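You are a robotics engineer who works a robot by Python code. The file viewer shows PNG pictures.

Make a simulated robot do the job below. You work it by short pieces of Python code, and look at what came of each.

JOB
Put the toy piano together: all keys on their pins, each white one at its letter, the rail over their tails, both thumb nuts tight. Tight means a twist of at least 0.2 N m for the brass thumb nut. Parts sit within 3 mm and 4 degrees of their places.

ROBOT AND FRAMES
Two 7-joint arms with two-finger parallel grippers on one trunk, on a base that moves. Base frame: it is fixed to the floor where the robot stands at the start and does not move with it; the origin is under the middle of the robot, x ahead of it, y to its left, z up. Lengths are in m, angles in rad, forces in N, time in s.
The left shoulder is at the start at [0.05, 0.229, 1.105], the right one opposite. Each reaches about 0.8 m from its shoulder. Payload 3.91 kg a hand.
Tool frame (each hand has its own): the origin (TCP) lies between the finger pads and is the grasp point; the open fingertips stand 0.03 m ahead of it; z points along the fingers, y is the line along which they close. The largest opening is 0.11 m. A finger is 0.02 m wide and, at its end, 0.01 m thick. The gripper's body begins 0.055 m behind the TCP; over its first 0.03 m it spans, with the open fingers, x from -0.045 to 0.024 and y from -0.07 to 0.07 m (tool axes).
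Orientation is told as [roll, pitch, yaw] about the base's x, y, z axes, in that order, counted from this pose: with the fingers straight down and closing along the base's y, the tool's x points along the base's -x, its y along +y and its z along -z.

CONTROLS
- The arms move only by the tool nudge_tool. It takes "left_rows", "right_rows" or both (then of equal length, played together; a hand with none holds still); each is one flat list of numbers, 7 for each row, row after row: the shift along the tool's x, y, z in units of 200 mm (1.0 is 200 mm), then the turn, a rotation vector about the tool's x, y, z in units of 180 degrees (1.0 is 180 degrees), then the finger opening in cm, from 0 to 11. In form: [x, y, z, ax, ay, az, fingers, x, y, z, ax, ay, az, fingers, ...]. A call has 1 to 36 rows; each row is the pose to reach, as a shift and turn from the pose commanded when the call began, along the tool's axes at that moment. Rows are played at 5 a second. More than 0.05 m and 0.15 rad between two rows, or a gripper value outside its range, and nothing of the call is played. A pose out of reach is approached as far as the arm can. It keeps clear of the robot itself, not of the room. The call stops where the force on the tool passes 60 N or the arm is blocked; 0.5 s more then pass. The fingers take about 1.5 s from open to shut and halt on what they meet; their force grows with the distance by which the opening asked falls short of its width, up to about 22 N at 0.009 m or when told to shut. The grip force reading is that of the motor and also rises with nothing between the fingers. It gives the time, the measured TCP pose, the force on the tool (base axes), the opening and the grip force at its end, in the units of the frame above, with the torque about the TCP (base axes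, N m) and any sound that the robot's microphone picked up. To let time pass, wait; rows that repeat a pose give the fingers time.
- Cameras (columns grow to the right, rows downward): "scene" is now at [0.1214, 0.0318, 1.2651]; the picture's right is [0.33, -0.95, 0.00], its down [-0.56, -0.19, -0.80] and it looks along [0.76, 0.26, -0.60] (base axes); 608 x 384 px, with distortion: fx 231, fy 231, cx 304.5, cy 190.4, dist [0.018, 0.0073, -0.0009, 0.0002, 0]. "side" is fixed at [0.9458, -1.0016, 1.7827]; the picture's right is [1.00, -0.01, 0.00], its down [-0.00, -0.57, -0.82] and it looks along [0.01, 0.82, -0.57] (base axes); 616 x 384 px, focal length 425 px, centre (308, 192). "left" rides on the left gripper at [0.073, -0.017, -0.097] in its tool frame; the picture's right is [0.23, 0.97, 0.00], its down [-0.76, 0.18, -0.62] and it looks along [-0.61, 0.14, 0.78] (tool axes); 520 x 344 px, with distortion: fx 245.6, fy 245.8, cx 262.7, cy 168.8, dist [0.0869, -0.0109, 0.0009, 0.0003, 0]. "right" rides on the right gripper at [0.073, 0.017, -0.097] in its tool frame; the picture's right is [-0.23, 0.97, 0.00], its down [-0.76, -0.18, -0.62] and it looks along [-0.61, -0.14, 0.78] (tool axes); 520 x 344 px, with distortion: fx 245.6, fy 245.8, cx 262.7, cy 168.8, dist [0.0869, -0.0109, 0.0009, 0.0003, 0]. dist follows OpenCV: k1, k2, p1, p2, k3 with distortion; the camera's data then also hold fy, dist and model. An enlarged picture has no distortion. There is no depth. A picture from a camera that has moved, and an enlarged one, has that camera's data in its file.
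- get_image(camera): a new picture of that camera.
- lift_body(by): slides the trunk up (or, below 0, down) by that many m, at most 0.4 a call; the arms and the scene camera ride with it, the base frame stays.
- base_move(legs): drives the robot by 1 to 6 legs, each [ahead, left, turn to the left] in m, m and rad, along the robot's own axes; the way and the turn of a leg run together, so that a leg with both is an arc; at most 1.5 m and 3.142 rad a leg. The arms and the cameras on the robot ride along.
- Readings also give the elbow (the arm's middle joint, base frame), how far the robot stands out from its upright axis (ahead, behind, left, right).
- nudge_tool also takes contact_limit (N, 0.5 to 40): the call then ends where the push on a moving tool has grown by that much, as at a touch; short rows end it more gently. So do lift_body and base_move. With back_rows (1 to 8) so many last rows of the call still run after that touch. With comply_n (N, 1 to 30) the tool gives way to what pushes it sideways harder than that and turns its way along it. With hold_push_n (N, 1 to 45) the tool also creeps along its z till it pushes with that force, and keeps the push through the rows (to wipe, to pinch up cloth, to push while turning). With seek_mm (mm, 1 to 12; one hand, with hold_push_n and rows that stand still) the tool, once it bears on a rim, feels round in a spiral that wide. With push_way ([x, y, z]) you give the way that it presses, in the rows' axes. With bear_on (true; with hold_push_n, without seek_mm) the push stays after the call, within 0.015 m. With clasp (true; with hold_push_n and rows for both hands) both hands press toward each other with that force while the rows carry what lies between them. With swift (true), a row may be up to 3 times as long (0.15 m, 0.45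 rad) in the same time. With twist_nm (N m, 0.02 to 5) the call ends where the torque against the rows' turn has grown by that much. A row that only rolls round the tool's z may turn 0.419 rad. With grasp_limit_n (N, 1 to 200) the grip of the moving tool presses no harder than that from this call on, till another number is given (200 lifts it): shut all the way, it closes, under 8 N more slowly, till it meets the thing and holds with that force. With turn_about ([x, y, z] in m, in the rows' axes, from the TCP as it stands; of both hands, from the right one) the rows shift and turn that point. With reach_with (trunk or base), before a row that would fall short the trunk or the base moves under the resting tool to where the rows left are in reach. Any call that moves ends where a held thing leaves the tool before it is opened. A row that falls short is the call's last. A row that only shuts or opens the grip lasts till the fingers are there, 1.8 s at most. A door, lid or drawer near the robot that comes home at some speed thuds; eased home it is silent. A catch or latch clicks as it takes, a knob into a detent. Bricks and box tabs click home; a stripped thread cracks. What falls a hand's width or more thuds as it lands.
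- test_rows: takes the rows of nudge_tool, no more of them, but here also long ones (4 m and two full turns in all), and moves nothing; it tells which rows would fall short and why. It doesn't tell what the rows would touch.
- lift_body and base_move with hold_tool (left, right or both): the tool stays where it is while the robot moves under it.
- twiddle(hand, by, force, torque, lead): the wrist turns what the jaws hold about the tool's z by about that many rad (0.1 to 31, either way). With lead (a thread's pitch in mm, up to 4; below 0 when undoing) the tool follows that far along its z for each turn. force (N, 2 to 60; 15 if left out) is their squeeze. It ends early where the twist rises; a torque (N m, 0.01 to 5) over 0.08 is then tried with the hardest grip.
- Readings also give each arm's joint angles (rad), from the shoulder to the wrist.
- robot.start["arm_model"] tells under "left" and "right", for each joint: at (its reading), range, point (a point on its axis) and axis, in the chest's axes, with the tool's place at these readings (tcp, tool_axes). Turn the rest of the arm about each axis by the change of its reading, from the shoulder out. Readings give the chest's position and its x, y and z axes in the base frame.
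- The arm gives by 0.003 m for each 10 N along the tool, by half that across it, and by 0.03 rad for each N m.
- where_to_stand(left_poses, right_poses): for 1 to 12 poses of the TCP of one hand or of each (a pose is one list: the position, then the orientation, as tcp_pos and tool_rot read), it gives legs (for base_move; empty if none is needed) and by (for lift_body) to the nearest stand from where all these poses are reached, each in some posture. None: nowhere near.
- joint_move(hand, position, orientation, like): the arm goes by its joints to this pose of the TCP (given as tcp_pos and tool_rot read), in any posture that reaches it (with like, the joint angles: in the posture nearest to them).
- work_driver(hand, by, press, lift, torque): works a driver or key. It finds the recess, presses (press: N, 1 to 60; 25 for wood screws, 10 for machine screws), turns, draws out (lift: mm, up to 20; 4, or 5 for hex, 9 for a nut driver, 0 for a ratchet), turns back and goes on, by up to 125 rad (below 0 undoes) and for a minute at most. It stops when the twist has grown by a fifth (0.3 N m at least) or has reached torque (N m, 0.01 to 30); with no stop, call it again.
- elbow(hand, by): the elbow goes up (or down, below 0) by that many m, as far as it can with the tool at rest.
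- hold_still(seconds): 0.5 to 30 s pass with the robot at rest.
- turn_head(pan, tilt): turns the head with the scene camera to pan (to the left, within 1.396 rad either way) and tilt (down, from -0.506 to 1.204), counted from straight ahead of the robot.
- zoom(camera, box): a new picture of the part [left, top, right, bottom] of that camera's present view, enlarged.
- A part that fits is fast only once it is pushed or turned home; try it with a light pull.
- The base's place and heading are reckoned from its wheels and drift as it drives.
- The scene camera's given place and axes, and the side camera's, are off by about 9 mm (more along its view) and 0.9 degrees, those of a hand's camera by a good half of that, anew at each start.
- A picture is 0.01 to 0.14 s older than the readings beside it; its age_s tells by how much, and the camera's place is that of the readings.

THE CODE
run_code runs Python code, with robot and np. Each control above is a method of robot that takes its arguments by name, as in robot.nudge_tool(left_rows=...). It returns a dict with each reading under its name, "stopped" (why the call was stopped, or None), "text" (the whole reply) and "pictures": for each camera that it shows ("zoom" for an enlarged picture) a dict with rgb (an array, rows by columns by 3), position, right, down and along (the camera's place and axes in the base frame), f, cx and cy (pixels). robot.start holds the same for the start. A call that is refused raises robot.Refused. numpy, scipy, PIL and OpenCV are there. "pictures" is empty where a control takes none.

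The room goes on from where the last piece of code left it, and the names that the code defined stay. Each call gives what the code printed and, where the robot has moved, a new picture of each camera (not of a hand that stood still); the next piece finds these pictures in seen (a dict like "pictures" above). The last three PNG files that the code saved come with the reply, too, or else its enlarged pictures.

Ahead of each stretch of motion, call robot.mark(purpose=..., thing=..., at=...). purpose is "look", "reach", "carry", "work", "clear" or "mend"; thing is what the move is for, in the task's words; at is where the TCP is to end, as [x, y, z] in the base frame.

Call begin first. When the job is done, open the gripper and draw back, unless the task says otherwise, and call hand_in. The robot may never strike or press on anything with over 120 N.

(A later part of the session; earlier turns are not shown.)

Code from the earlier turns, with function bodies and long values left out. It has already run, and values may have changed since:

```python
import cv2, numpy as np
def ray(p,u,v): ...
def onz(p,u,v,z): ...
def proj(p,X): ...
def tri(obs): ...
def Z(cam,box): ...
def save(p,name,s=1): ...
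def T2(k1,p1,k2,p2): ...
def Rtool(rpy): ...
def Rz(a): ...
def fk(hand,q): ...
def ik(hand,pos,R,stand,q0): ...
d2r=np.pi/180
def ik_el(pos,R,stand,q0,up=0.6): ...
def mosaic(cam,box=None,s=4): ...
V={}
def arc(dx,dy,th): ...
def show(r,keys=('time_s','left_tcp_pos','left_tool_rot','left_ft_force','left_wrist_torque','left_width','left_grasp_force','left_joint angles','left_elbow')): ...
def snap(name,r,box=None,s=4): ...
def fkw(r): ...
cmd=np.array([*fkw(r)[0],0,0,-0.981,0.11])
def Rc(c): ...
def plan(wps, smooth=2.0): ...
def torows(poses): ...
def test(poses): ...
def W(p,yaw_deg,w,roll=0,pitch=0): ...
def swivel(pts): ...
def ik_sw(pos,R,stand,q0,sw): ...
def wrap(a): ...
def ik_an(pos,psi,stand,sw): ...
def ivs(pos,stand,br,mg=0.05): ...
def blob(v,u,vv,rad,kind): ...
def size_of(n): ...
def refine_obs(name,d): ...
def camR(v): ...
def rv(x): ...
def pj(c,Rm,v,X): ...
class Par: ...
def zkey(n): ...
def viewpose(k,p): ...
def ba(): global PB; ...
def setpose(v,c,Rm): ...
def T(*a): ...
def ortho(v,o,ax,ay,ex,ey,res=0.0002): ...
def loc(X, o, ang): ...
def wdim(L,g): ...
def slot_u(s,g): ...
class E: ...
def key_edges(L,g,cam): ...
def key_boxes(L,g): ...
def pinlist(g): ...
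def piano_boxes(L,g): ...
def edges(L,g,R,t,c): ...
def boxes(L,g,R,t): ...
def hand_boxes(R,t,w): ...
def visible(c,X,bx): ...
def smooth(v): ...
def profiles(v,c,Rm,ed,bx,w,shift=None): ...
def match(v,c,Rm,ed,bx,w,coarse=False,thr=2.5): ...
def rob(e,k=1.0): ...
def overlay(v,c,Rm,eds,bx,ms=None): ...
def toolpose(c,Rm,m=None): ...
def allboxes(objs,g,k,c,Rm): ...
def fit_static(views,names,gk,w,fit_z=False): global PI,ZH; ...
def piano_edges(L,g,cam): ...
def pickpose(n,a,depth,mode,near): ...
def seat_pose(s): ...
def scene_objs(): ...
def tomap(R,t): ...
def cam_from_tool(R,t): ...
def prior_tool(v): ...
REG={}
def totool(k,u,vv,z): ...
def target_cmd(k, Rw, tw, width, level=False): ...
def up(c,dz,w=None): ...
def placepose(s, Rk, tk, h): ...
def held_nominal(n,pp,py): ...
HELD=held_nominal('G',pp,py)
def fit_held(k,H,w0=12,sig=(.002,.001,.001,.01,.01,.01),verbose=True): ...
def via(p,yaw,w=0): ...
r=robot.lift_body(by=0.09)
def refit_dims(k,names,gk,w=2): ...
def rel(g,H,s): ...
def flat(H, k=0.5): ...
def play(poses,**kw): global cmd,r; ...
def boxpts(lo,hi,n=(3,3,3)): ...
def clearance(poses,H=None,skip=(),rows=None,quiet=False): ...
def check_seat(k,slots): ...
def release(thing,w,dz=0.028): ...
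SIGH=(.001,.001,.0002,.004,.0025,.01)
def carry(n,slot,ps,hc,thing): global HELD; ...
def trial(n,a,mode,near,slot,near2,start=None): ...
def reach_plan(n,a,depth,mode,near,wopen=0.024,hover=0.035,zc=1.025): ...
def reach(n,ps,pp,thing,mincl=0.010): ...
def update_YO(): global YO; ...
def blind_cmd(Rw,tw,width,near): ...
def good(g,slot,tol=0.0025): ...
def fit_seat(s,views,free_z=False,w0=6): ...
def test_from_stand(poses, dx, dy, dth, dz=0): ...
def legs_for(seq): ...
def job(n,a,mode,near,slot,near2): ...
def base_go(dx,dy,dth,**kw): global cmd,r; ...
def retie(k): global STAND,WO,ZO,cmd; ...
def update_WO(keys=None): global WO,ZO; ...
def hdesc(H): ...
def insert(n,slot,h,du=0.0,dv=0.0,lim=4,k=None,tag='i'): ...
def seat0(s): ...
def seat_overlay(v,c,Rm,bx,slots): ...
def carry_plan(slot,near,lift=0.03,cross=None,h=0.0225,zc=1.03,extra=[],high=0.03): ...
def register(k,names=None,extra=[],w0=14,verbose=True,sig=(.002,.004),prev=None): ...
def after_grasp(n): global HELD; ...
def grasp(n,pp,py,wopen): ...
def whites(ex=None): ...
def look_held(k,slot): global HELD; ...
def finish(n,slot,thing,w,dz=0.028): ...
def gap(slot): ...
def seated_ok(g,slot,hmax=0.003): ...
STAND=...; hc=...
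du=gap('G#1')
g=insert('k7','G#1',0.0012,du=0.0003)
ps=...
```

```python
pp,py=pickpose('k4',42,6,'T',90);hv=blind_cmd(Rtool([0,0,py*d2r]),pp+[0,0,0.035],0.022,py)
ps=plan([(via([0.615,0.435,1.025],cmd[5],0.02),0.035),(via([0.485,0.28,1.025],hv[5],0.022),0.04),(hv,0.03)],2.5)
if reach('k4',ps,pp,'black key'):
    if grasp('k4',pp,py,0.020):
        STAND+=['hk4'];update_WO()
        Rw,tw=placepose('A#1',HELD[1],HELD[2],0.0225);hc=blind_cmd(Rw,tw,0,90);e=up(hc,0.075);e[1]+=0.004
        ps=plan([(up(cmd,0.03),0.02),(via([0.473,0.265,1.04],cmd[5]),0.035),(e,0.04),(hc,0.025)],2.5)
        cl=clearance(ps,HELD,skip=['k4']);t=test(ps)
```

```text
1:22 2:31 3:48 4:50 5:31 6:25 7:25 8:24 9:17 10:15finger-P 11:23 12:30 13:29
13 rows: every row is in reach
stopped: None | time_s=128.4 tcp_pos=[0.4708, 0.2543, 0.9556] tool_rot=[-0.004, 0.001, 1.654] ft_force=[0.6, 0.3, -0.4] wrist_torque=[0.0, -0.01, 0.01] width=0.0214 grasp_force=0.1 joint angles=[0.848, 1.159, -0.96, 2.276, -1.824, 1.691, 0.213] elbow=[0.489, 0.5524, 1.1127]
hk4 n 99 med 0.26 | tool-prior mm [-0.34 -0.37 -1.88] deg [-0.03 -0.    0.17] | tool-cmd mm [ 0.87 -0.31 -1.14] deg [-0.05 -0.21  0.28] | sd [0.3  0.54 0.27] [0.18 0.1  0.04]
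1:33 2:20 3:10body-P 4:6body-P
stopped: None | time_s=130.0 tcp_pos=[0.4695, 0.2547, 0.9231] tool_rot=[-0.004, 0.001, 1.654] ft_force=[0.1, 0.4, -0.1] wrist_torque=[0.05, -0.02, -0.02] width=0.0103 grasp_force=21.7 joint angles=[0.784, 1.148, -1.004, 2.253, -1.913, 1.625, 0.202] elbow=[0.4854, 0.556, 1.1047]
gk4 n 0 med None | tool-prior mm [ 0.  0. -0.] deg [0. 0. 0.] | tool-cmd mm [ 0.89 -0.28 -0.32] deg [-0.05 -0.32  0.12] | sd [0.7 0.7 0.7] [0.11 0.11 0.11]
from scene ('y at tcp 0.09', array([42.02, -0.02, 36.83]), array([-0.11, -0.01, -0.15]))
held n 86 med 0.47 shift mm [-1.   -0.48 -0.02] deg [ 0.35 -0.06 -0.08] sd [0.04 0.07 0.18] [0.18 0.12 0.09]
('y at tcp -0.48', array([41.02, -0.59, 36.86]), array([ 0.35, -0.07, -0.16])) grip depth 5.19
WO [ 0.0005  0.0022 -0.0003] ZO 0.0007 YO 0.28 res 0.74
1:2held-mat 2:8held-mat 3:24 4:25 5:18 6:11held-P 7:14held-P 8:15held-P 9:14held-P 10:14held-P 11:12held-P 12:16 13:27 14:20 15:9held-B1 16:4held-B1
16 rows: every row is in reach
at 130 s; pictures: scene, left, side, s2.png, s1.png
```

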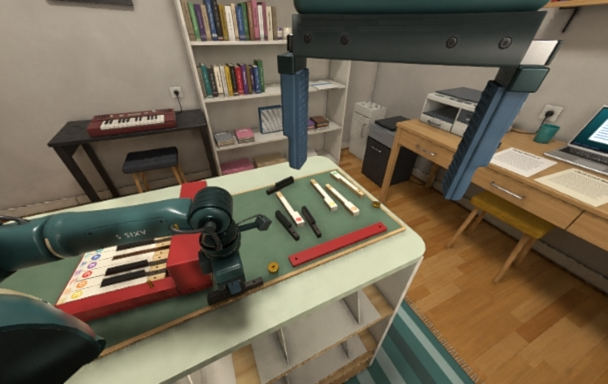

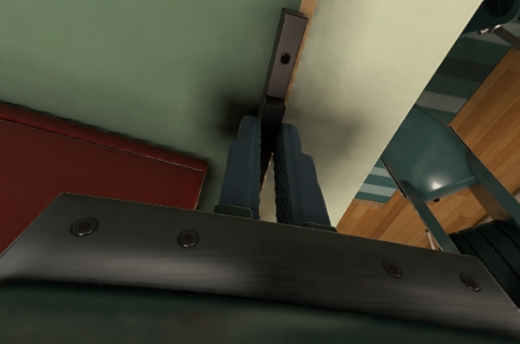

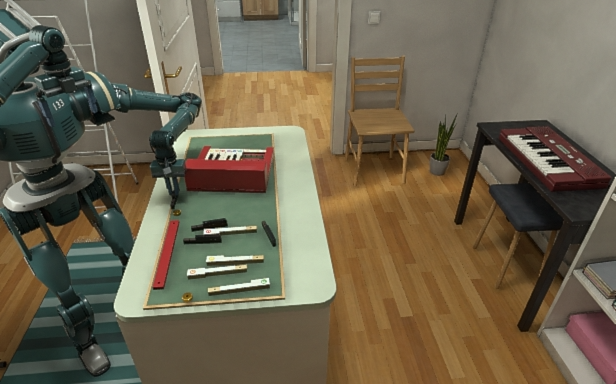

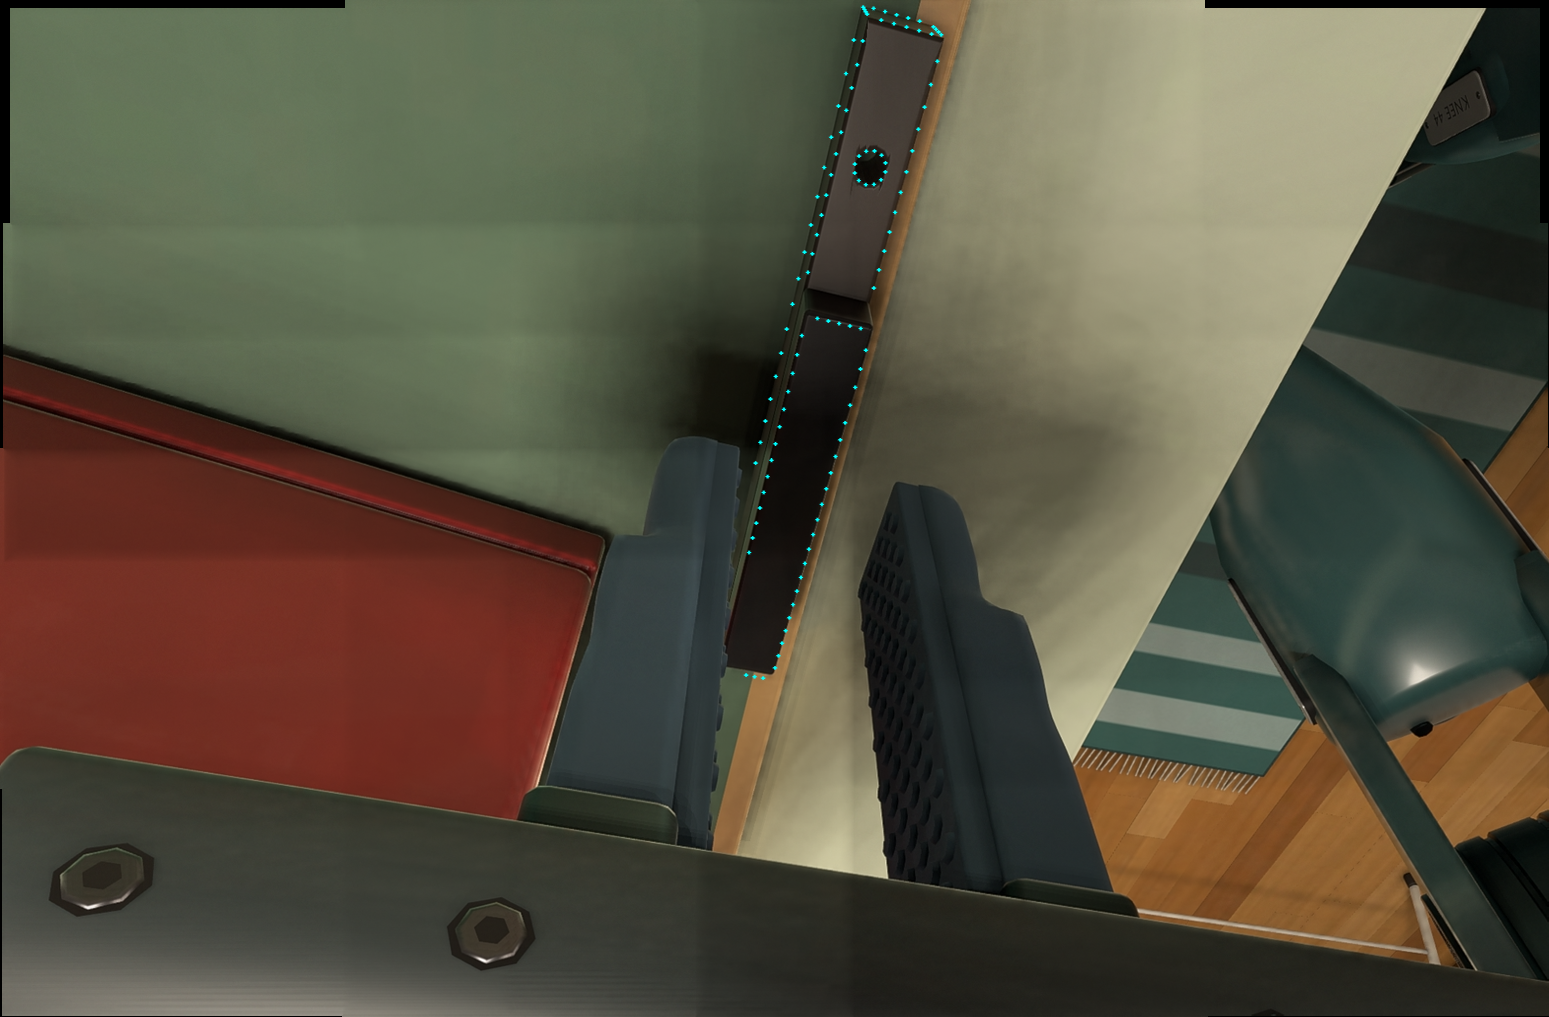

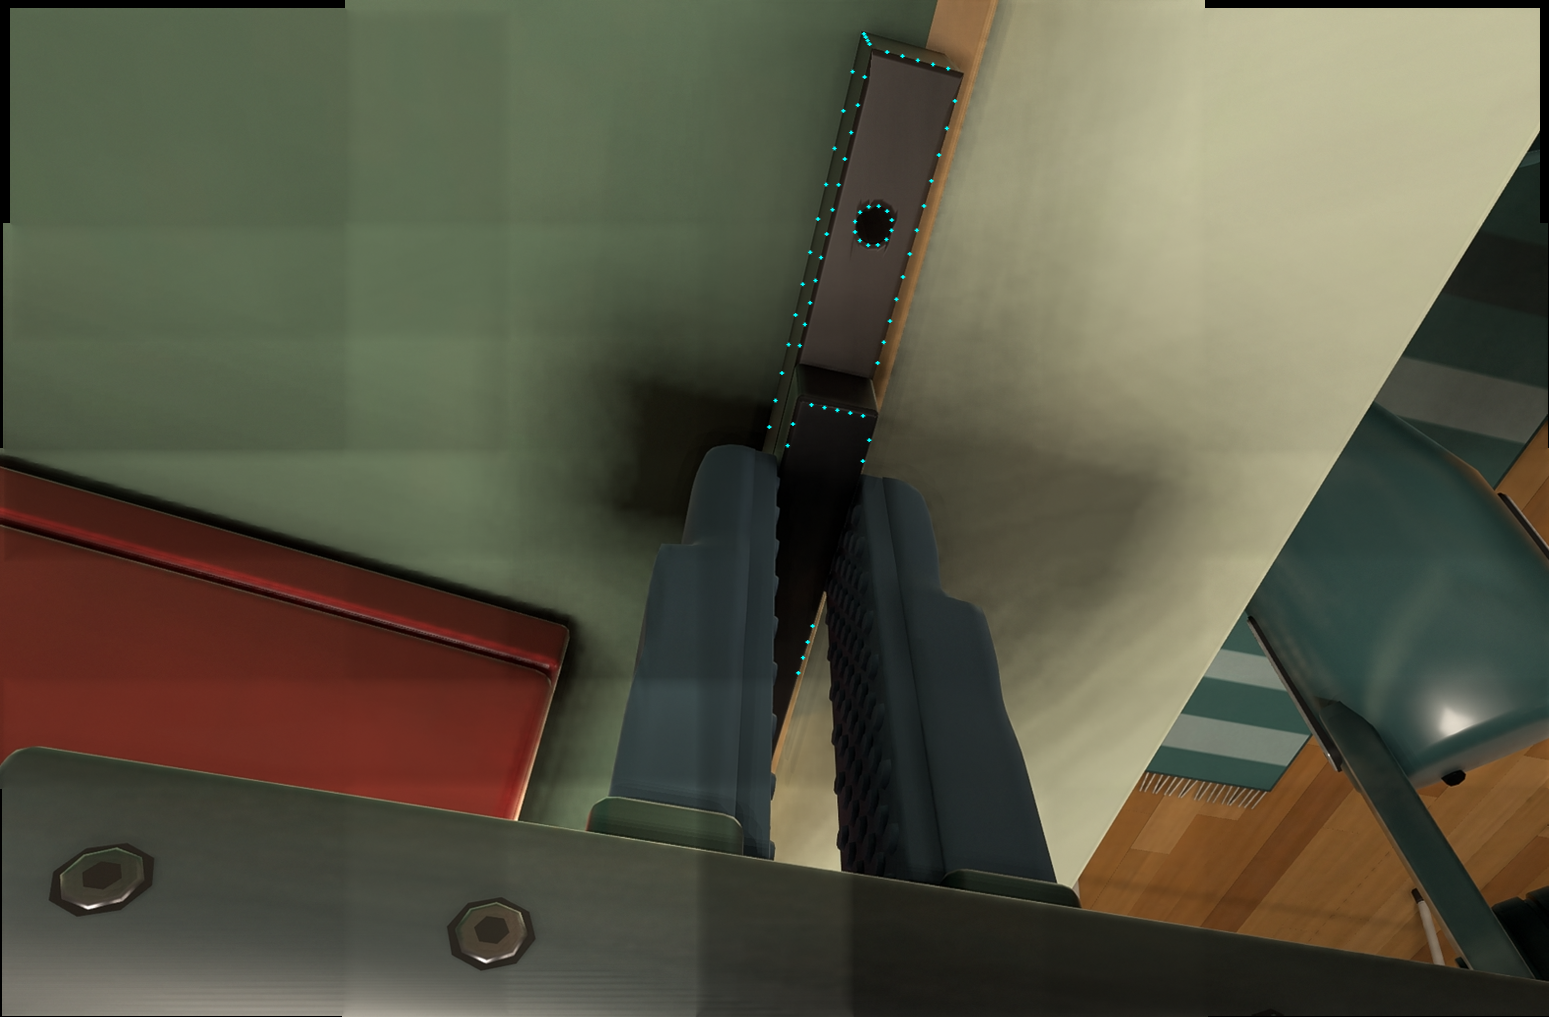

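```python
H0=HELD
for z in (0.037,0.038,0.039,0.040):
    Rn=np.array([[0,-1.,0],[-1,0,0],[0,0,-1]]);H=fit_held('gk4',('k',Rn,np.array([0.0407,0,z])),sig=SIGH);print(z,hdesc(H))
for k in ('gk6','gk5','gk7','gk4'): print(k,prior_tool(V[k])[1][2],V[k]['cmd'][2],REG[k]['t'][2])
for k in ('gG','gEb','gDb','gCb','gB','gA','pk6','pk5','pk7','rk7'): print(k,round((REG[k]['t'][2]-prior_tool(V[k])[1][2])*1000,2),end=' ')
```

```text
held n 86 med 0.48 shift mm [ 0.3  -0.45 -0.02] deg [ 0.34 -0.06 -0.17] sd [0.04 0.07 0.18] [0.18 0.12 0.1 ]
0.037 ('y at tcp -0.45', array([41.  , -0.57, 37.02]), array([ 0.34, -0.06, -0.17]))
held n 89 med 0.4 shift mm [ 0.2  -0.21 -0.08] deg [ 0.09 -0.02 -0.29] sd [0.04 0.07 0.18] [0.19 0.12 0.09]
0.038 ('y at tcp -0.21', array([40.9 , -0.42, 37.93]), array([ 0.09, -0.02, -0.29]))
held n 76 med 0.4 shift mm [ 0.08 -0.03 -0.15] deg [ 0.11  0.04 -0.24] sd [0.04 0.08 0.19] [0.19 0.12 0.11]
0.039 ('y at tcp -0.03', array([40.78, -0.2 , 38.82]), array([ 0.11,  0.04, -0.24]))
held n 63 med 0.54 shift mm [-0.64  0.23  0.03] deg [ 0.09  0.   -0.21] sd [0.05 0.08 0.18] [0.22 0.14 0.11]
0.04 ('y at tcp 0.23', array([40.06,  0.08, 40.03]), array([ 0.09,  0.  , -0.21]))
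gk6 0.9205177726230036 0.9199986283998878 0.920605696734183
gk5 0.9202315483093382 0.9187039303201855 0.9195479076112645
gk7 0.9206683145621721 0.9206538278625729 0.9201488690877591
gk4 0.9237833436028491 0.9216182021967162 0.9213026263479285
gG 0.35 gEb -0.45 gDb -0.23 gCb -1.39 gB 0.07 gA -0.0 pk6 -0.28 pk5 -0.9 pk7 0.79 rk7 -1.32
at 130 s; pictures: none, as the robot has not moved
```

```python
HELD=fit_held('gk4',('k',Rn,np.array([0.0407,0,0.0389])),sig=SIGH);STAND.remove('hk4');update_WO()
Rw,tw=placepose('A#1',HELD[1],HELD[2],0.0225);hc=blind_cmd(Rw,tw,0,90);e=up(hc,0.078);e[1]+=0.004
ps=plan([(up(cmd,0.03),0.02),(via([0.470,0.258,1.05],cmd[5]),0.035),(e,0.04),(hc,0.025)],2.5)
cl=clearance(ps,HELD,skip=['k4']);t=test(ps)
if 'every row' in t['text']:
    g=carry('k4','A#1',ps,hc,'black key')
    for s in ('A1','B1'): fit_seat(s,['pk4'])
    du=gap('A#1')
```

```text
held n 79 med 0.41 shift mm [ 0.09 -0.05 -0.17] deg [ 0.07  0.05 -0.27] sd [0.04 0.08 0.19] [0.19 0.12 0.11]
WO [-0.0001  0.0028 -0.0014] ZO 0.001 YO 0.37 res 0.78
1:0held-mat 2:6held-mat 3:22 4:27 5:25 6:20 7:20 8:21 9:20 10:19 11:18 12:16 13:21 14:29 15:19 16:8held-B1 17:4held-B1
17 rows: every row is in reach
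stopped: None | time_s=133.8 tcp_pos=[0.6276, 0.4528, 0.9643] tool_rot=[-0.005, -0.002, 1.534] ft_force=[0.0, 0.3, 0.0] wrist_torque=[-0.02, 0.01, -0.01] width=0.0102 grasp_force=22.3 joint angles=[0.782, 1.705, -0.995, 1.831, -1.534, 1.342, -0.771] elbow=[0.4149, 0.6563, 1.2202]
held n 87 med 0.53 shift mm [ 0.02 -0.16 -0.17] deg [0.32 0.04 0.16] sd [0.04 0.08 0.18] [0.19 0.11 0.1 ]
pk4 n 573 med 0.2 | tool-prior mm [-0.95 -0.85  0.62] deg [-0.04  0.03  0.17] | tool-cmd mm [ 0.38 -0.28  1.08] deg [-0.05 -0.33  0.58] | sd [0.04 0.06 0.04] [0.02 0.01 0.01]
key vs seat: hole mm [ 0.81 -0.31 22.82] front pin [ 0.73 -0.31 22.7 ] deg [-0.08 -0.65  0.05]
('y at tcp -0.21', array([40.81, -0.29, 38.49]), array([ 0.39,  0.09, -0.11]))
A1 n 63 med 0.27 hole u,v [0.16 0.1 ] front u 0.54
B1 n 50 med 0.07 hole u,v [-0.29 -0.26] front u 0.5
neighbours ['A1', 'B1'] u at tail [ 0.16 -0.29] u at front [0.46 0.34] v [ 0.1  -0.26]
at 134 s; pictures: scene, left, side, s1.png
```

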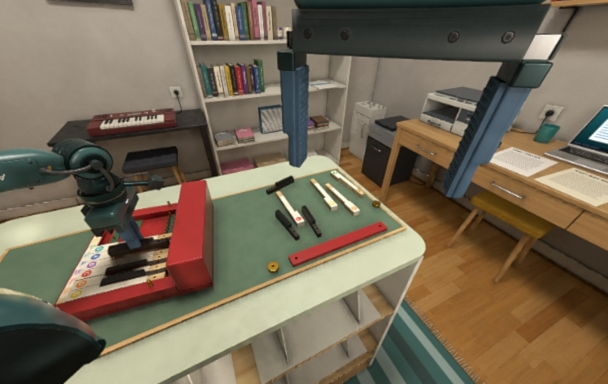

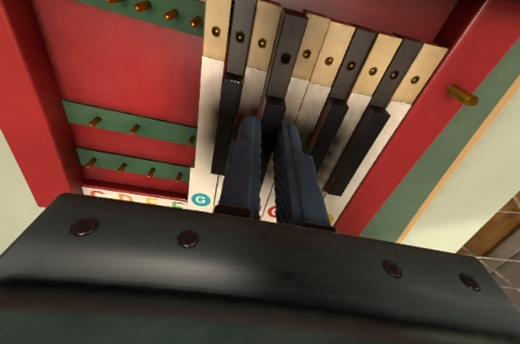

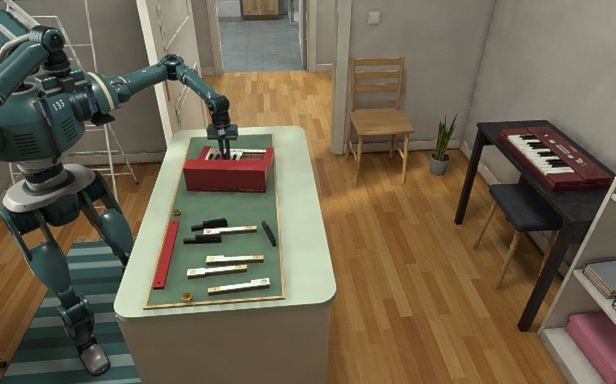

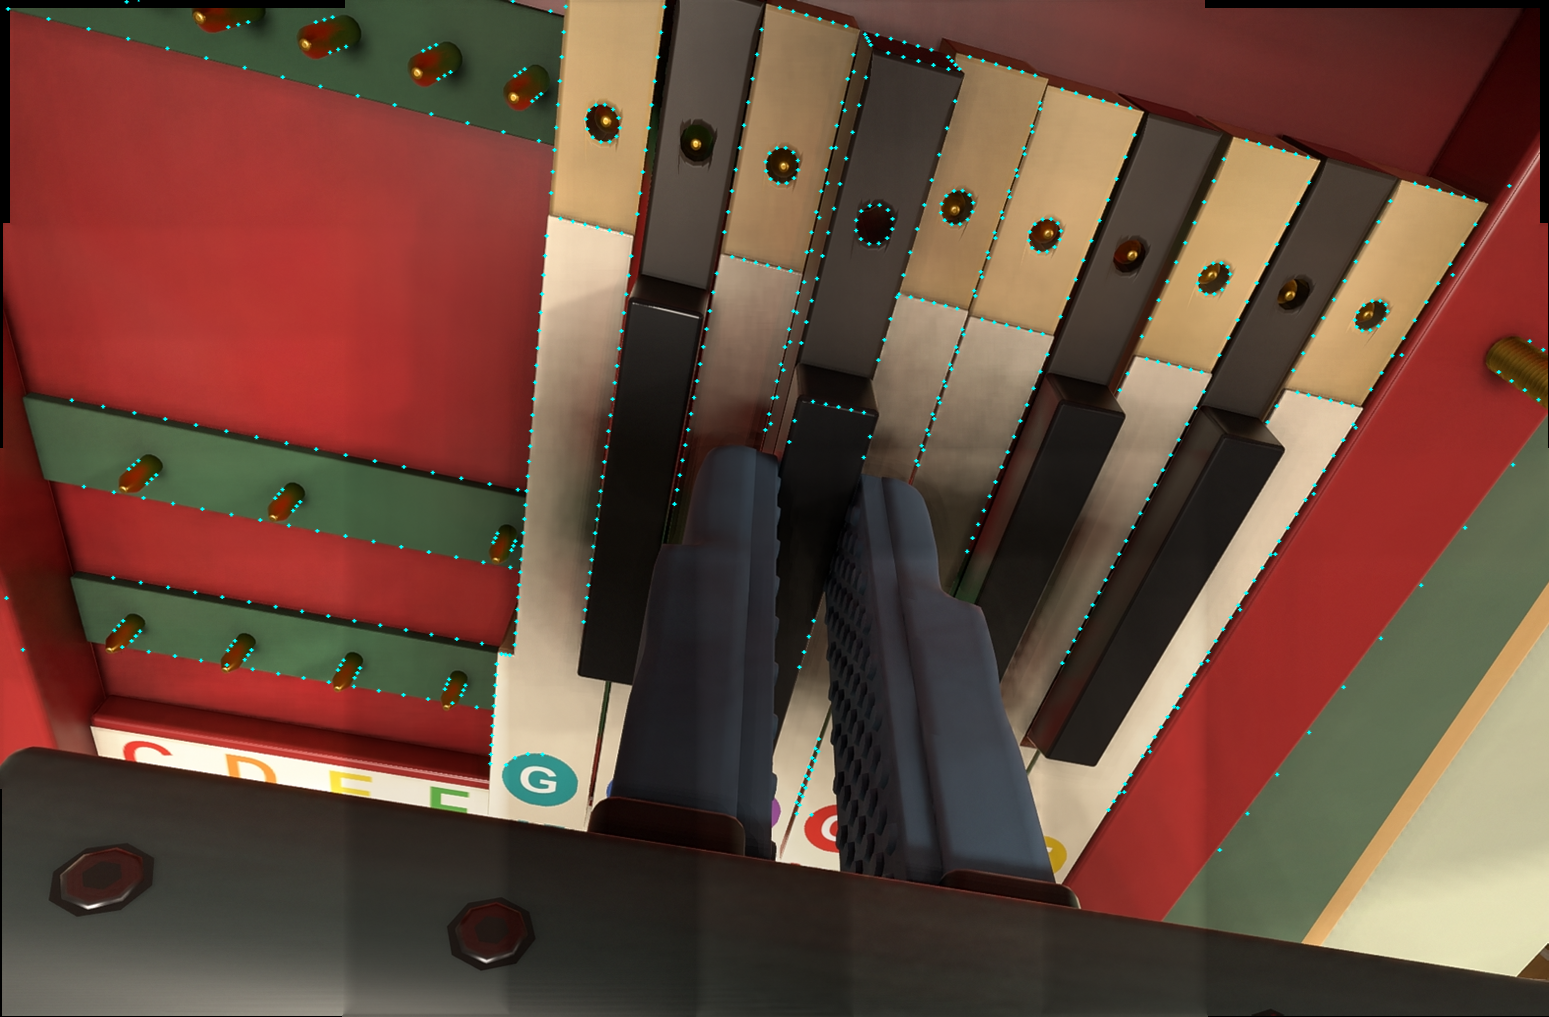

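```python
STAND.append('pk4')
g=insert('k4','A#1',0.0012,du=0.00015,dv=-0.0001)
if seated_ok(g,'A#1'):
    finish('k4','A#1','black key',0.0142);update_WO()
```

```text
stopped: None | time_s=135.6 tcp_pos=[0.6263, 0.4522, 0.9421] tool_rot=[0.004, -0.004, 1.525] ft_force=[1.1, -0.4, 0.3] wrist_torque=[0.01, 0.0, -0.01] width=0.0102 grasp_force=22.0 joint angles=[0.752, 1.684, -1.023, 1.817, -1.553, 1.295, -0.777] elbow=[0.421, 0.6517, 1.217]
held n 84 med 0.55 shift mm [ 0.02  0.02 -0.08] deg [ 0.07  0.01 -0.08] sd [0.04 0.07 0.18] [0.16 0.12 0.1 ]
ik4 n 519 med 0.25 | tool-prior mm [-0.56 -0.6   0.11] deg [ 0.01 -0.13 -0.1 ] | tool-cmd mm [-0.19 -0.61  1.2 ] deg [ 0.   -0.55  0.18] | sd [0.03 0.04 0.03] [0.02 0.01 0.01]
key vs seat: hole mm [-0.55 -0.41  1.27] front pin [ 0.04 -0.41  1.36] deg [ 0.06 -0.22 -0.4 ]
('y at tcp -0.19', array([40.83, -0.33, 38.4 ]), array([ 0.46,  0.11, -0.19]))
stopped: None | time_s=137.1 tcp_pos=[0.6258, 0.4518, 0.9717] tool_rot=[0.004, -0.004, 1.525] ft_force=[0.1, -1.2, -0.4] wrist_torque=[0.0, 0.01, -0.02] width=0.0144 grasp_force=0.0 joint angles=[0.78, 1.707, -0.972, 1.833, -1.524, 1.372, -0.78] elbow=[0.4134, 0.6547, 1.2242]
rk4 n 601 med 0.2 | tool-prior mm [-0.49 -0.35  0.2 ] deg [-0.04  0.01  0.07] | tool-cmd mm [-0.56 -0.87  1.48] deg [-0.01 -0.52  0.16] | sd [0.05 0.06 0.04] [0.02 0.01 0.01]
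WO [-0.0001  0.0029 -0.0014] ZO 0.001 YO 0.39 res 0.89
at 137 s; pictures: scene, left, side, s1.png, s3.png
```

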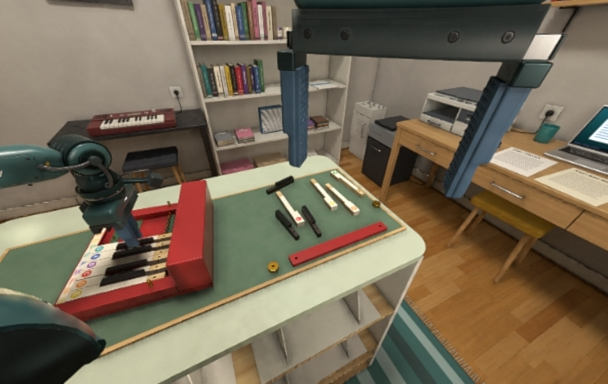

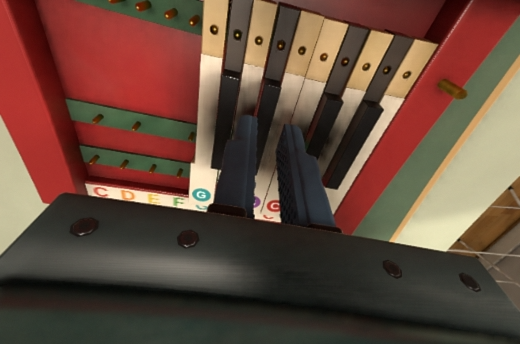

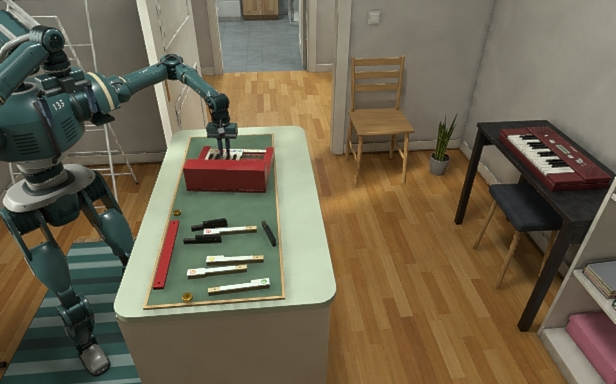

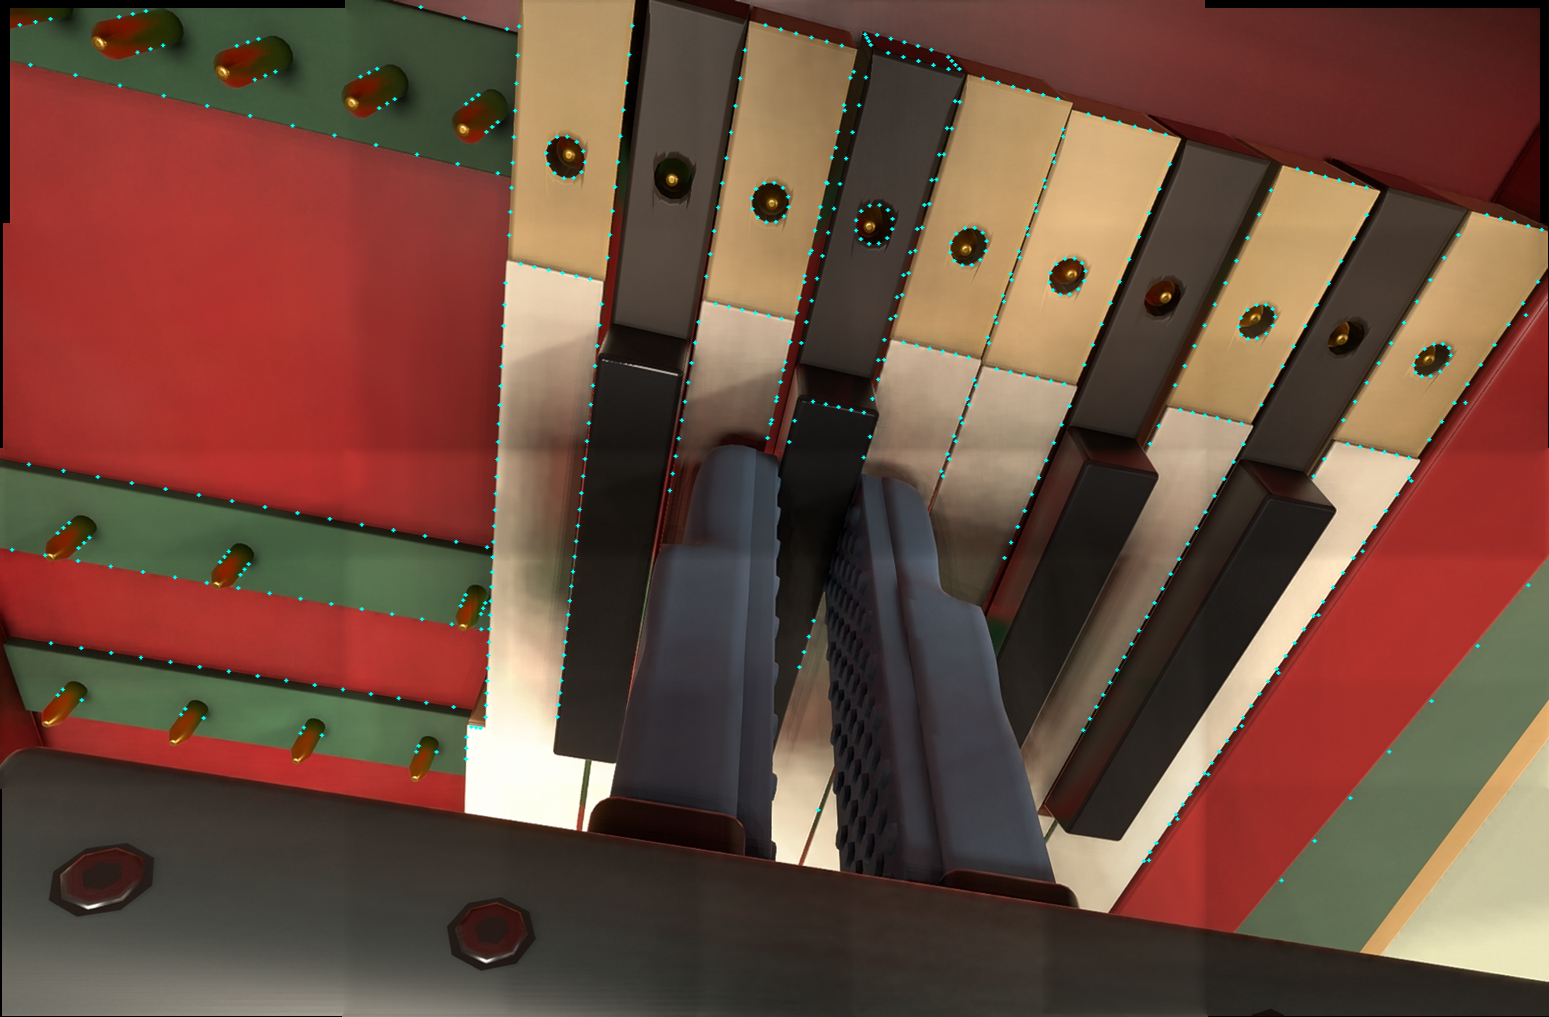

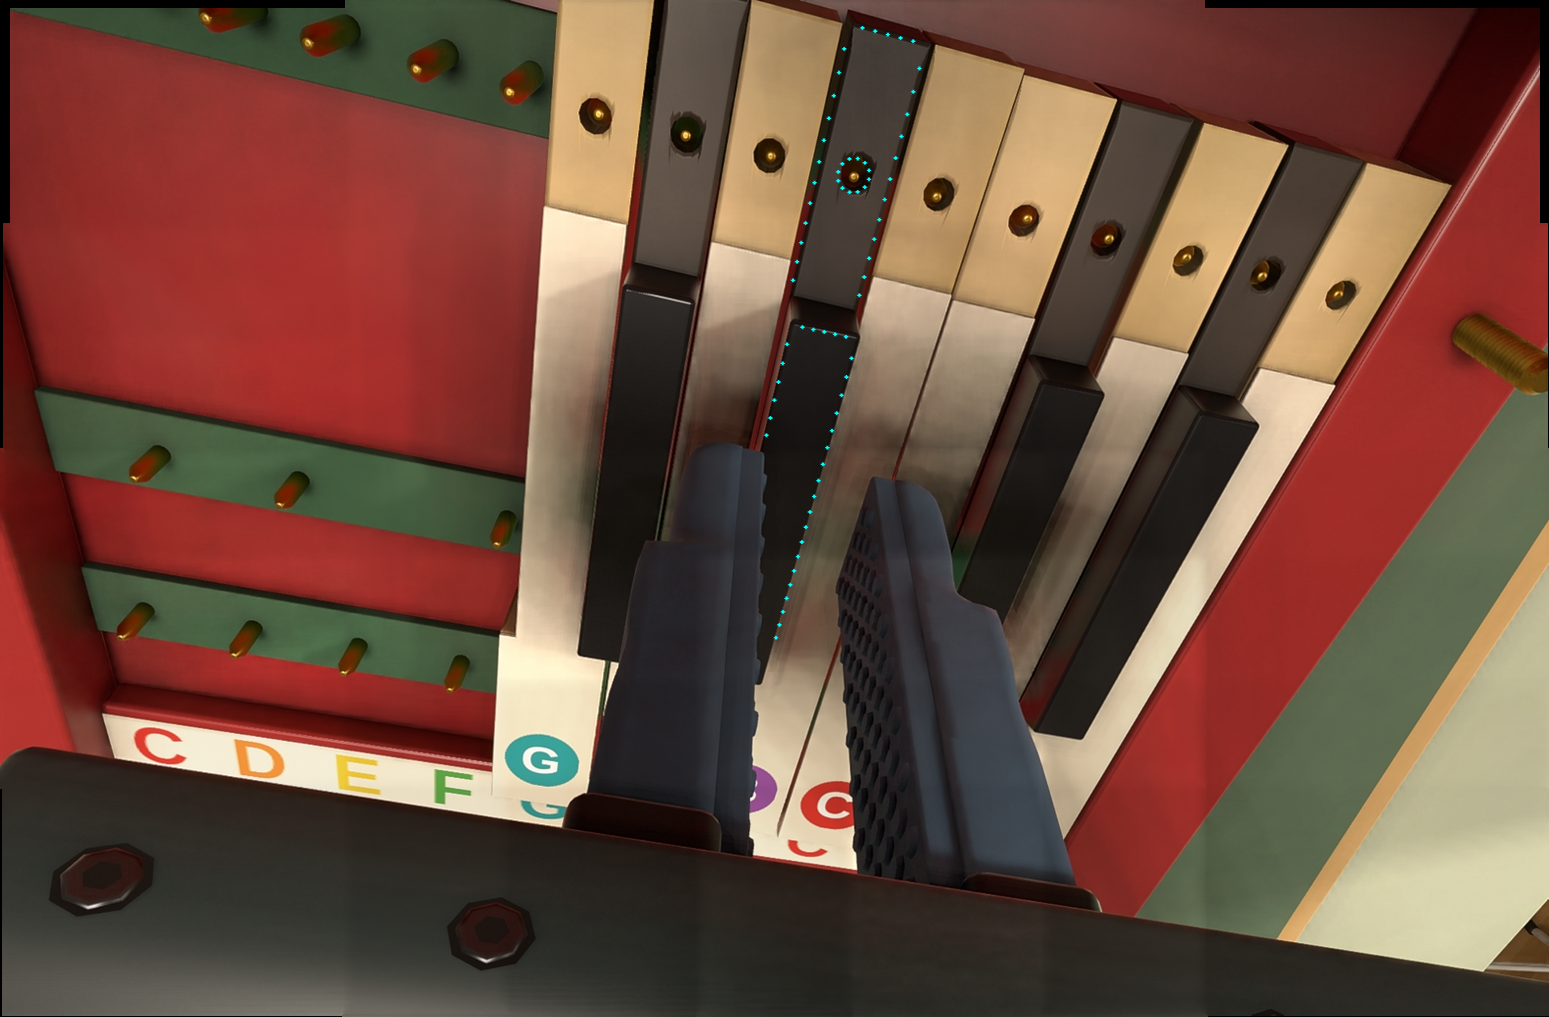

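```python
def test_from_stand(poses,dx,dy,dth,dz=0):
    b=np.array([*r['robot x, y, heading'][:2],0]);out=[]
    for c in poses:
        c=c.copy();c[:3]=b+Rz(-dth)@(c[:3]-b-[dx,dy,dz]);c[5]-=dth;out.append(c)
    t=robot.test_rows(left_rows=torows(np.array(out)))['text'];return 'ok' if 'every row' in t else t[25:130]
def ride(c,dx,dy,dth):
    b=np.array([*r['robot x, y, heading'][:2],0]);c=c.copy();c[:3]=b+Rz(dth)@(c[:3]-b)+[dx,dy,0];c[5]+=dth;return c
def Wm(p,y): return blind_cmd(Rtool([0,0,y*d2r]),np.array(p),0.02,y)
print(r['robot x, y, heading'])
b=r['robot x, y, heading']
JOBS=[('F',50,'T',0,'F1',90),('Ea',55,'T',180,'E1',90),('Ca',50,'T',180,'C1',90),('Da',55,'T',180,'D1',90),('k1',52,'T',0,'F#1',90),('k2',52,'T',0,'D#1',90),('k3',52,'T',270,'C#1',90),('k3',52,'H',90,'C#1',270)]
for st in [(0.062,0.03,-0.85),(0.06,0.06,-1.0)]:
    d=(st[0]-b[0],st[1]-b[1],st[2]-b[2]);print(st,st[:2]+(Rz(st[2])@[0.05,0.229,0])[:2])
    c0=ride(up(cmd,0.06),*d)
    for J in JOBS: print('  ',J[0],J[2],test_from_stand(legs_for([c0]+job(*J)) if 0 else [c0]+legs_for([c0]+job(*J)),*d))
    for nm,seq in dict(rail=[Wm([.519,-.027,1.0],6),Wm([.519,-.027,.9],6),Wm([.519,-.027,1.03],6),Wm([.652,.41,1.03],88),Wm([.652,.41,.935],88)],
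        rail2=[Wm([.519,-.027,1.0],96),Wm([.519,-.027,.9],96),Wm([.519,-.027,1.03],96),Wm([.652,.41,1.03],178),Wm([.652,.41,.935],178)],
        n1=[Wm([.5,.166,1.0],90),Wm([.5,.166,.9],90),Wm([.5,.166,1.03],90),Wm([.519,.417,1.03],90),Wm([.519,.417,.945],90),Wm([.519,.417,.945],250)],
        n2=[Wm([.625,-.209,1.0],90),Wm([.625,-.209,.9],90),Wm([.625,-.209,1.03],90),Wm([.785,.408,1.03],90),Wm([.785,.408,.945],90),Wm([.785,.408,.945],250)]).items():
        print('  ',nm,test_from_stand([c0]+legs_for([c0]+seq),*d))
```

```text
[0.0408, 0.2664, -0.684]
(0.062, 0.03, -0.85) [0.267  0.1436]
   F T ok
   Ea T ok
   Ca T ok
   Da T ok
   k1 T ok
   k2 T ok
   k3 T ok
   k3 H ok
   rail ok
   rail2 ok
   n1 t: row 5, 6, 7, 8, 9 (row 5: joint 2, 6 at its end (1 is at the shoulder); short by 0.088 m and 0.0 rad; 
   n2 ok
(0.06, 0.06, -1.0) [0.2797 0.1417]
   F T ok
   Ea T ok
   Ca T ok
   Da T ok
   k1 T ok
   k2 T ok
   k3 T ok
   k3 H ok
   rail ok
   rail2 ok
   n1 t: row 2, 3, 4, 5, 6, 7, 8, 9 (row 2: joint 4 at its end (1 is at the shoulder); short by 0.009 m and 0.0
   n2 ok
at 137 s; pictures: scene, side
```

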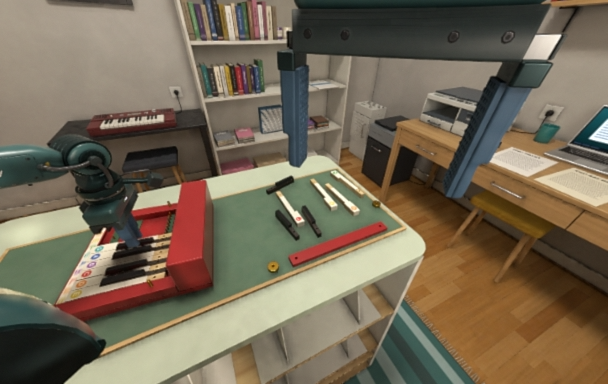

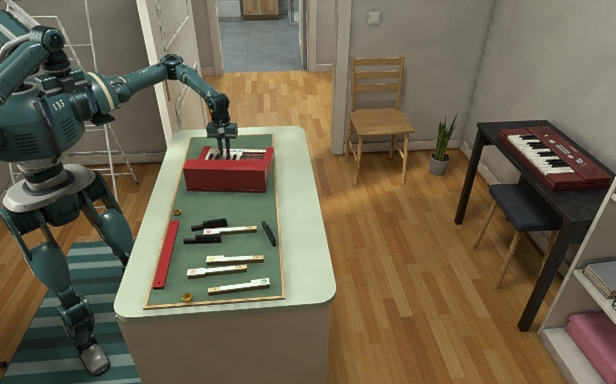

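```python
pp,py=pickpose('F',50,5.5,'T',0)
robot.mark(purpose='reach',thing='white key F',at=[float(x) for x in pp])
play(plan([(up(cmd,0.058,0.024),0.03)],1.5))
b=r['robot x, y, heading'];base_go(0.062-b[0],0.03-b[1],-0.85-b[2])
hv=blind_cmd(Rtool([0,0,py*d2r]),pp+[0,0,0.038],0.024,py)
ps=plan([(hv,0.04)],2.5);cl=clearance(ps);t=test(np.vstack([ps,up(hv,-0.04)]))
if 'every row' in t['text'] and min(cl)[0]>0.012 and r['stopped'] is None:
    play(ps);v=snap('hF',r,[60,0,460,260],4);g=register('hF',w0=40,sig=(.006,.01));save(overlay(v,g['c'],g['Rm'],g['eds'],g['bx']),'s2.png')
```

```text
stopped: None | time_s=138.4 tcp_pos=[0.6269, 0.4531, 1.0309] tool_rot=[0.014, 0.004, 1.526] ft_force=[0.0, -0.4, 0.0] wrist_torque=[-0.02, 0.03, 0.0] width=0.0265 grasp_force=0.1 joint angles=[0.84, 1.728, -0.852, 1.827, -1.459, 1.545, -0.796] elbow=[0.4083, 0.6575, 1.2277]
stopped: None | time_s=140.5 tcp_pos=[0.668, 0.1237, 1.0294] tool_rot=[0.009, -0.001, 1.365] ft_force=[-0.9, -0.1, 1.0] wrist_torque=[-0.01, 0.03, -0.01] width=0.0243 grasp_force=0.1 joint angles=[0.84, 1.73, -0.852, 1.831, -1.463, 1.545, -0.792] elbow=[0.4872, 0.3622, 1.2269]
[ 0.0408  0.2664 -0.684 ] [ 0.0652  0.0317 -0.844 ] [0.416, 0.295, 0.592, 0.295]
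cmd [0.673  0.122  1.0279 0.0028 0.0126 1.3662 0.024 ] fk [0.6687 0.1242 1.0301]
1:100 2:95 3:88 4:79 5:71 6:70 7:64 8:55 9:47 10:39 11:34 12:32
13 rows: every row is in reach
stopped: None | time_s=143.4 tcp_pos=[0.7431, -0.1789, 0.9489] tool_rot=[-0.003, -0.003, 0.176] ft_force=[0.0, 0.4, -0.4] wrist_torque=[0.0, 0.03, 0.01] width=0.0243 grasp_force=0.0 joint angles=[1.255, 0.597, -1.012, 0.815, -2.019, 1.649, -1.995] elbow=[0.5576, 0.0583, 1.123]
hF n 346 med 0.14 | tool-prior mm [-1.01 -5.6  -0.59] deg [-0.05 -0.03  0.07] | tool-cmd mm [-5.09 -4.36  2.2 ] deg [-0.21 -0.26  0.16] | sd [0.09 0.07 0.07] [0.03 0.02 0.01]
at 143 s; pictures: scene, right, left, side, s2.png
```

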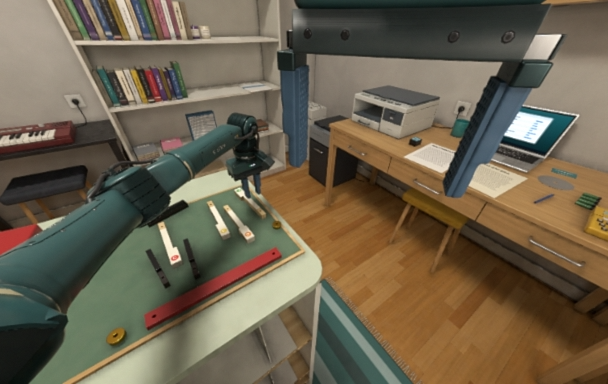

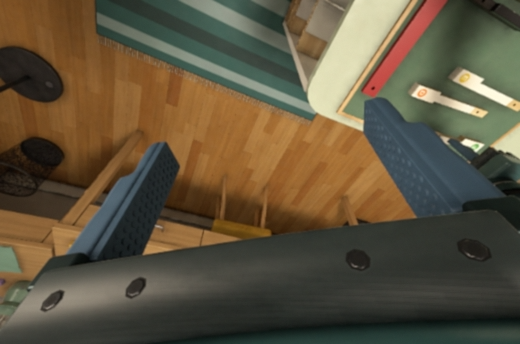

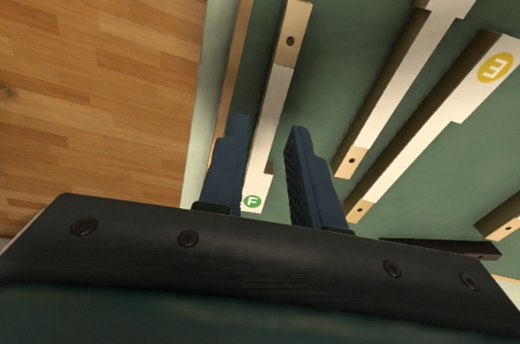

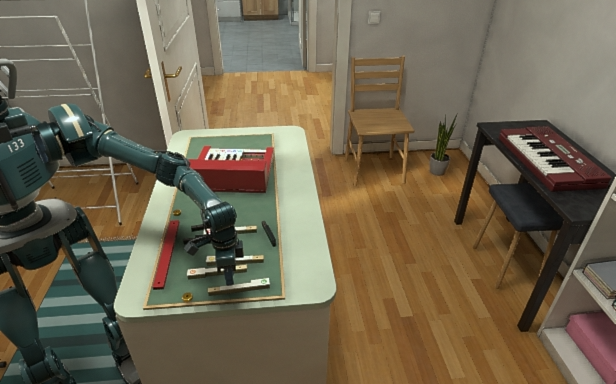

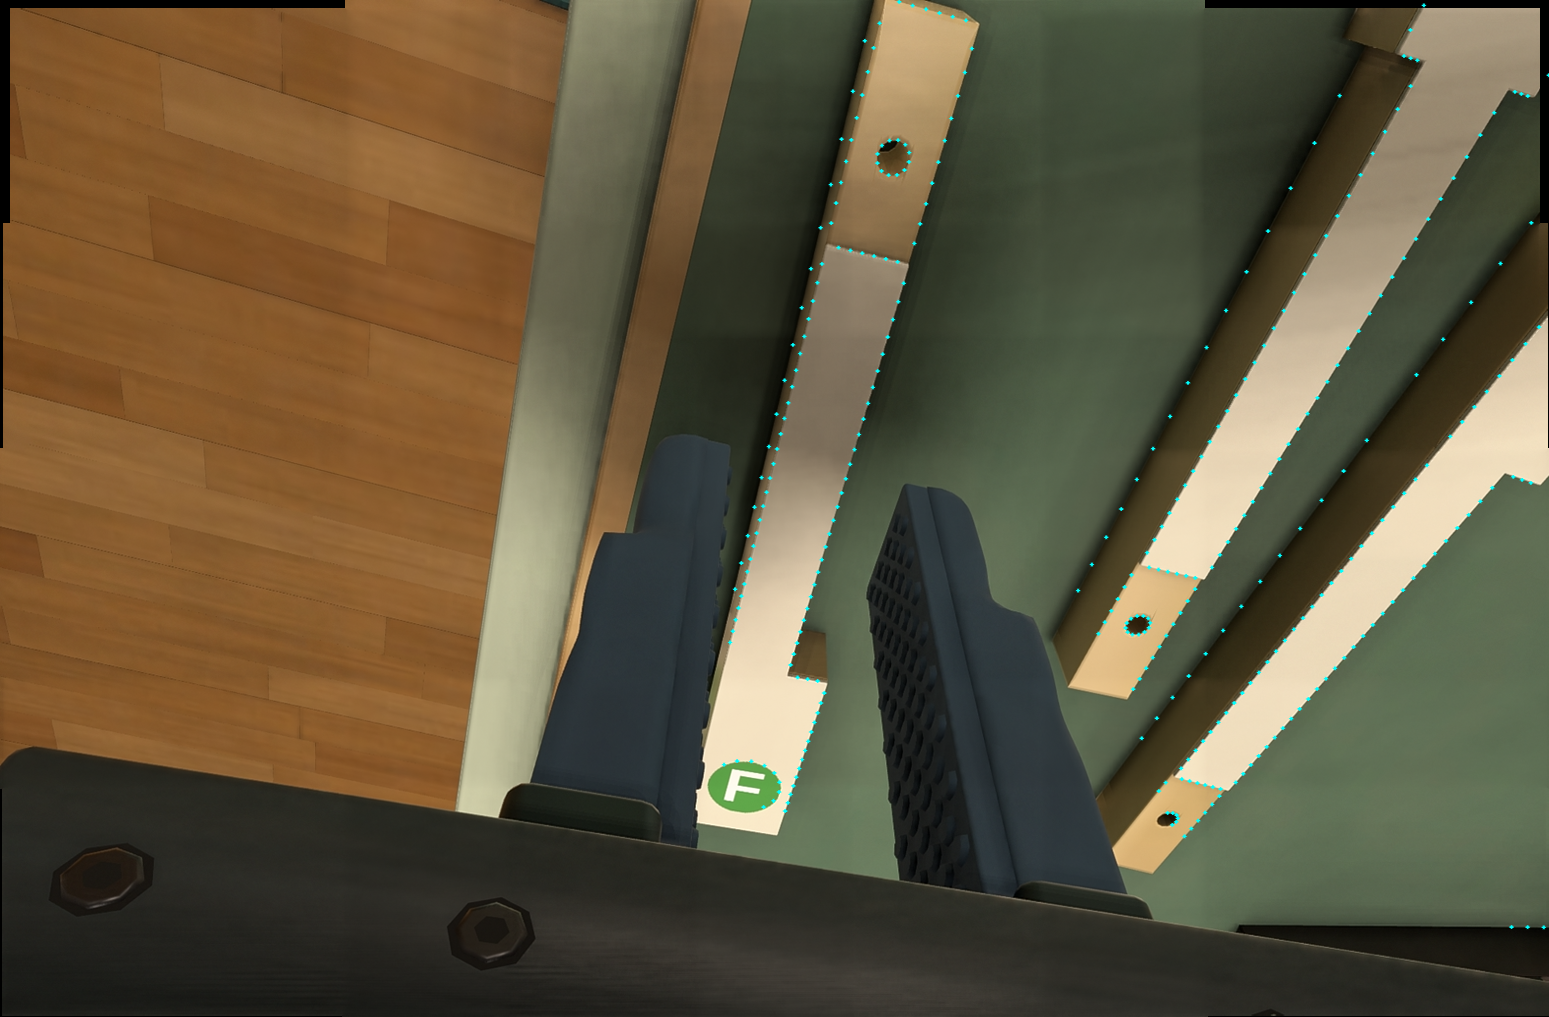

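```python
retie('hF')
if grasp('F',pp,py,0.022):
    STAND+=['gF'];update_WO()
    ps,hc=carry_plan('F1',90,h=0.024);cl=clearance(ps,HELD,skip=['F']);t=test(ps)
```

```text
WO [-0.0005  0.0002 -0.0053]
1:44 2:32 3:21 4:13finger-mat 5:10finger-mat
stopped: None | time_s=145.3 tcp_pos=[0.7487, -0.1742, 0.9085] tool_rot=[0.002, 0.005, 0.176] ft_force=[0.0, 0.4, -0.2] wrist_torque=[0.03, -0.03, 0.04] width=0.0128 grasp_force=22.1 joint angles=[1.213, 0.567, -1.028, 0.723, -2.021, 1.567, -2.046] elbow=[0.5537, 0.0509, 1.1093]
gF n 159 med 0.19 | tool-prior mm [ 0.2  -0.17 -0.71] deg [-0.    0.12  0.06] | tool-cmd mm [ 0.22 -0.4   1.37] deg [-0.18 -0.02  0.16] | sd [0.23 0.08 0.19] [0.04 0.06 0.05]
from scene ('y at tcp 0.40', array([50.05,  0.2 , 24.92]), array([ 0.07, -0.23, -0.23]))
held n 78 med 0.2 shift mm [-0.19 -0.12 -0.11] deg [ 0.09 -0.01  0.25] sd [0.06 0.04 0.14] [0.15 0.11 0.04]
('y at tcp -0.12', array([49.86, -0.01, 24.82]), array([ 0.09, -0.24,  0.13])) grip depth 6.44
WO [-0.0003  0.0003 -0.0058] ZO 0.0018 YO 0.3 res 0.2
1:0held-mat 2:7held-mat 3:19 4:28 5:30 6:42 7:47 8:55 9:67 10:78 11:83 12:44 13:22 14:22 15:21 16:20 17:20 18:19 19:17 20:18 21:28 22:24 23:9held-G1 24:4held-G1
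24 rows: every row is in reach
at 145 s; pictures: scene, left, side, s1.png
```

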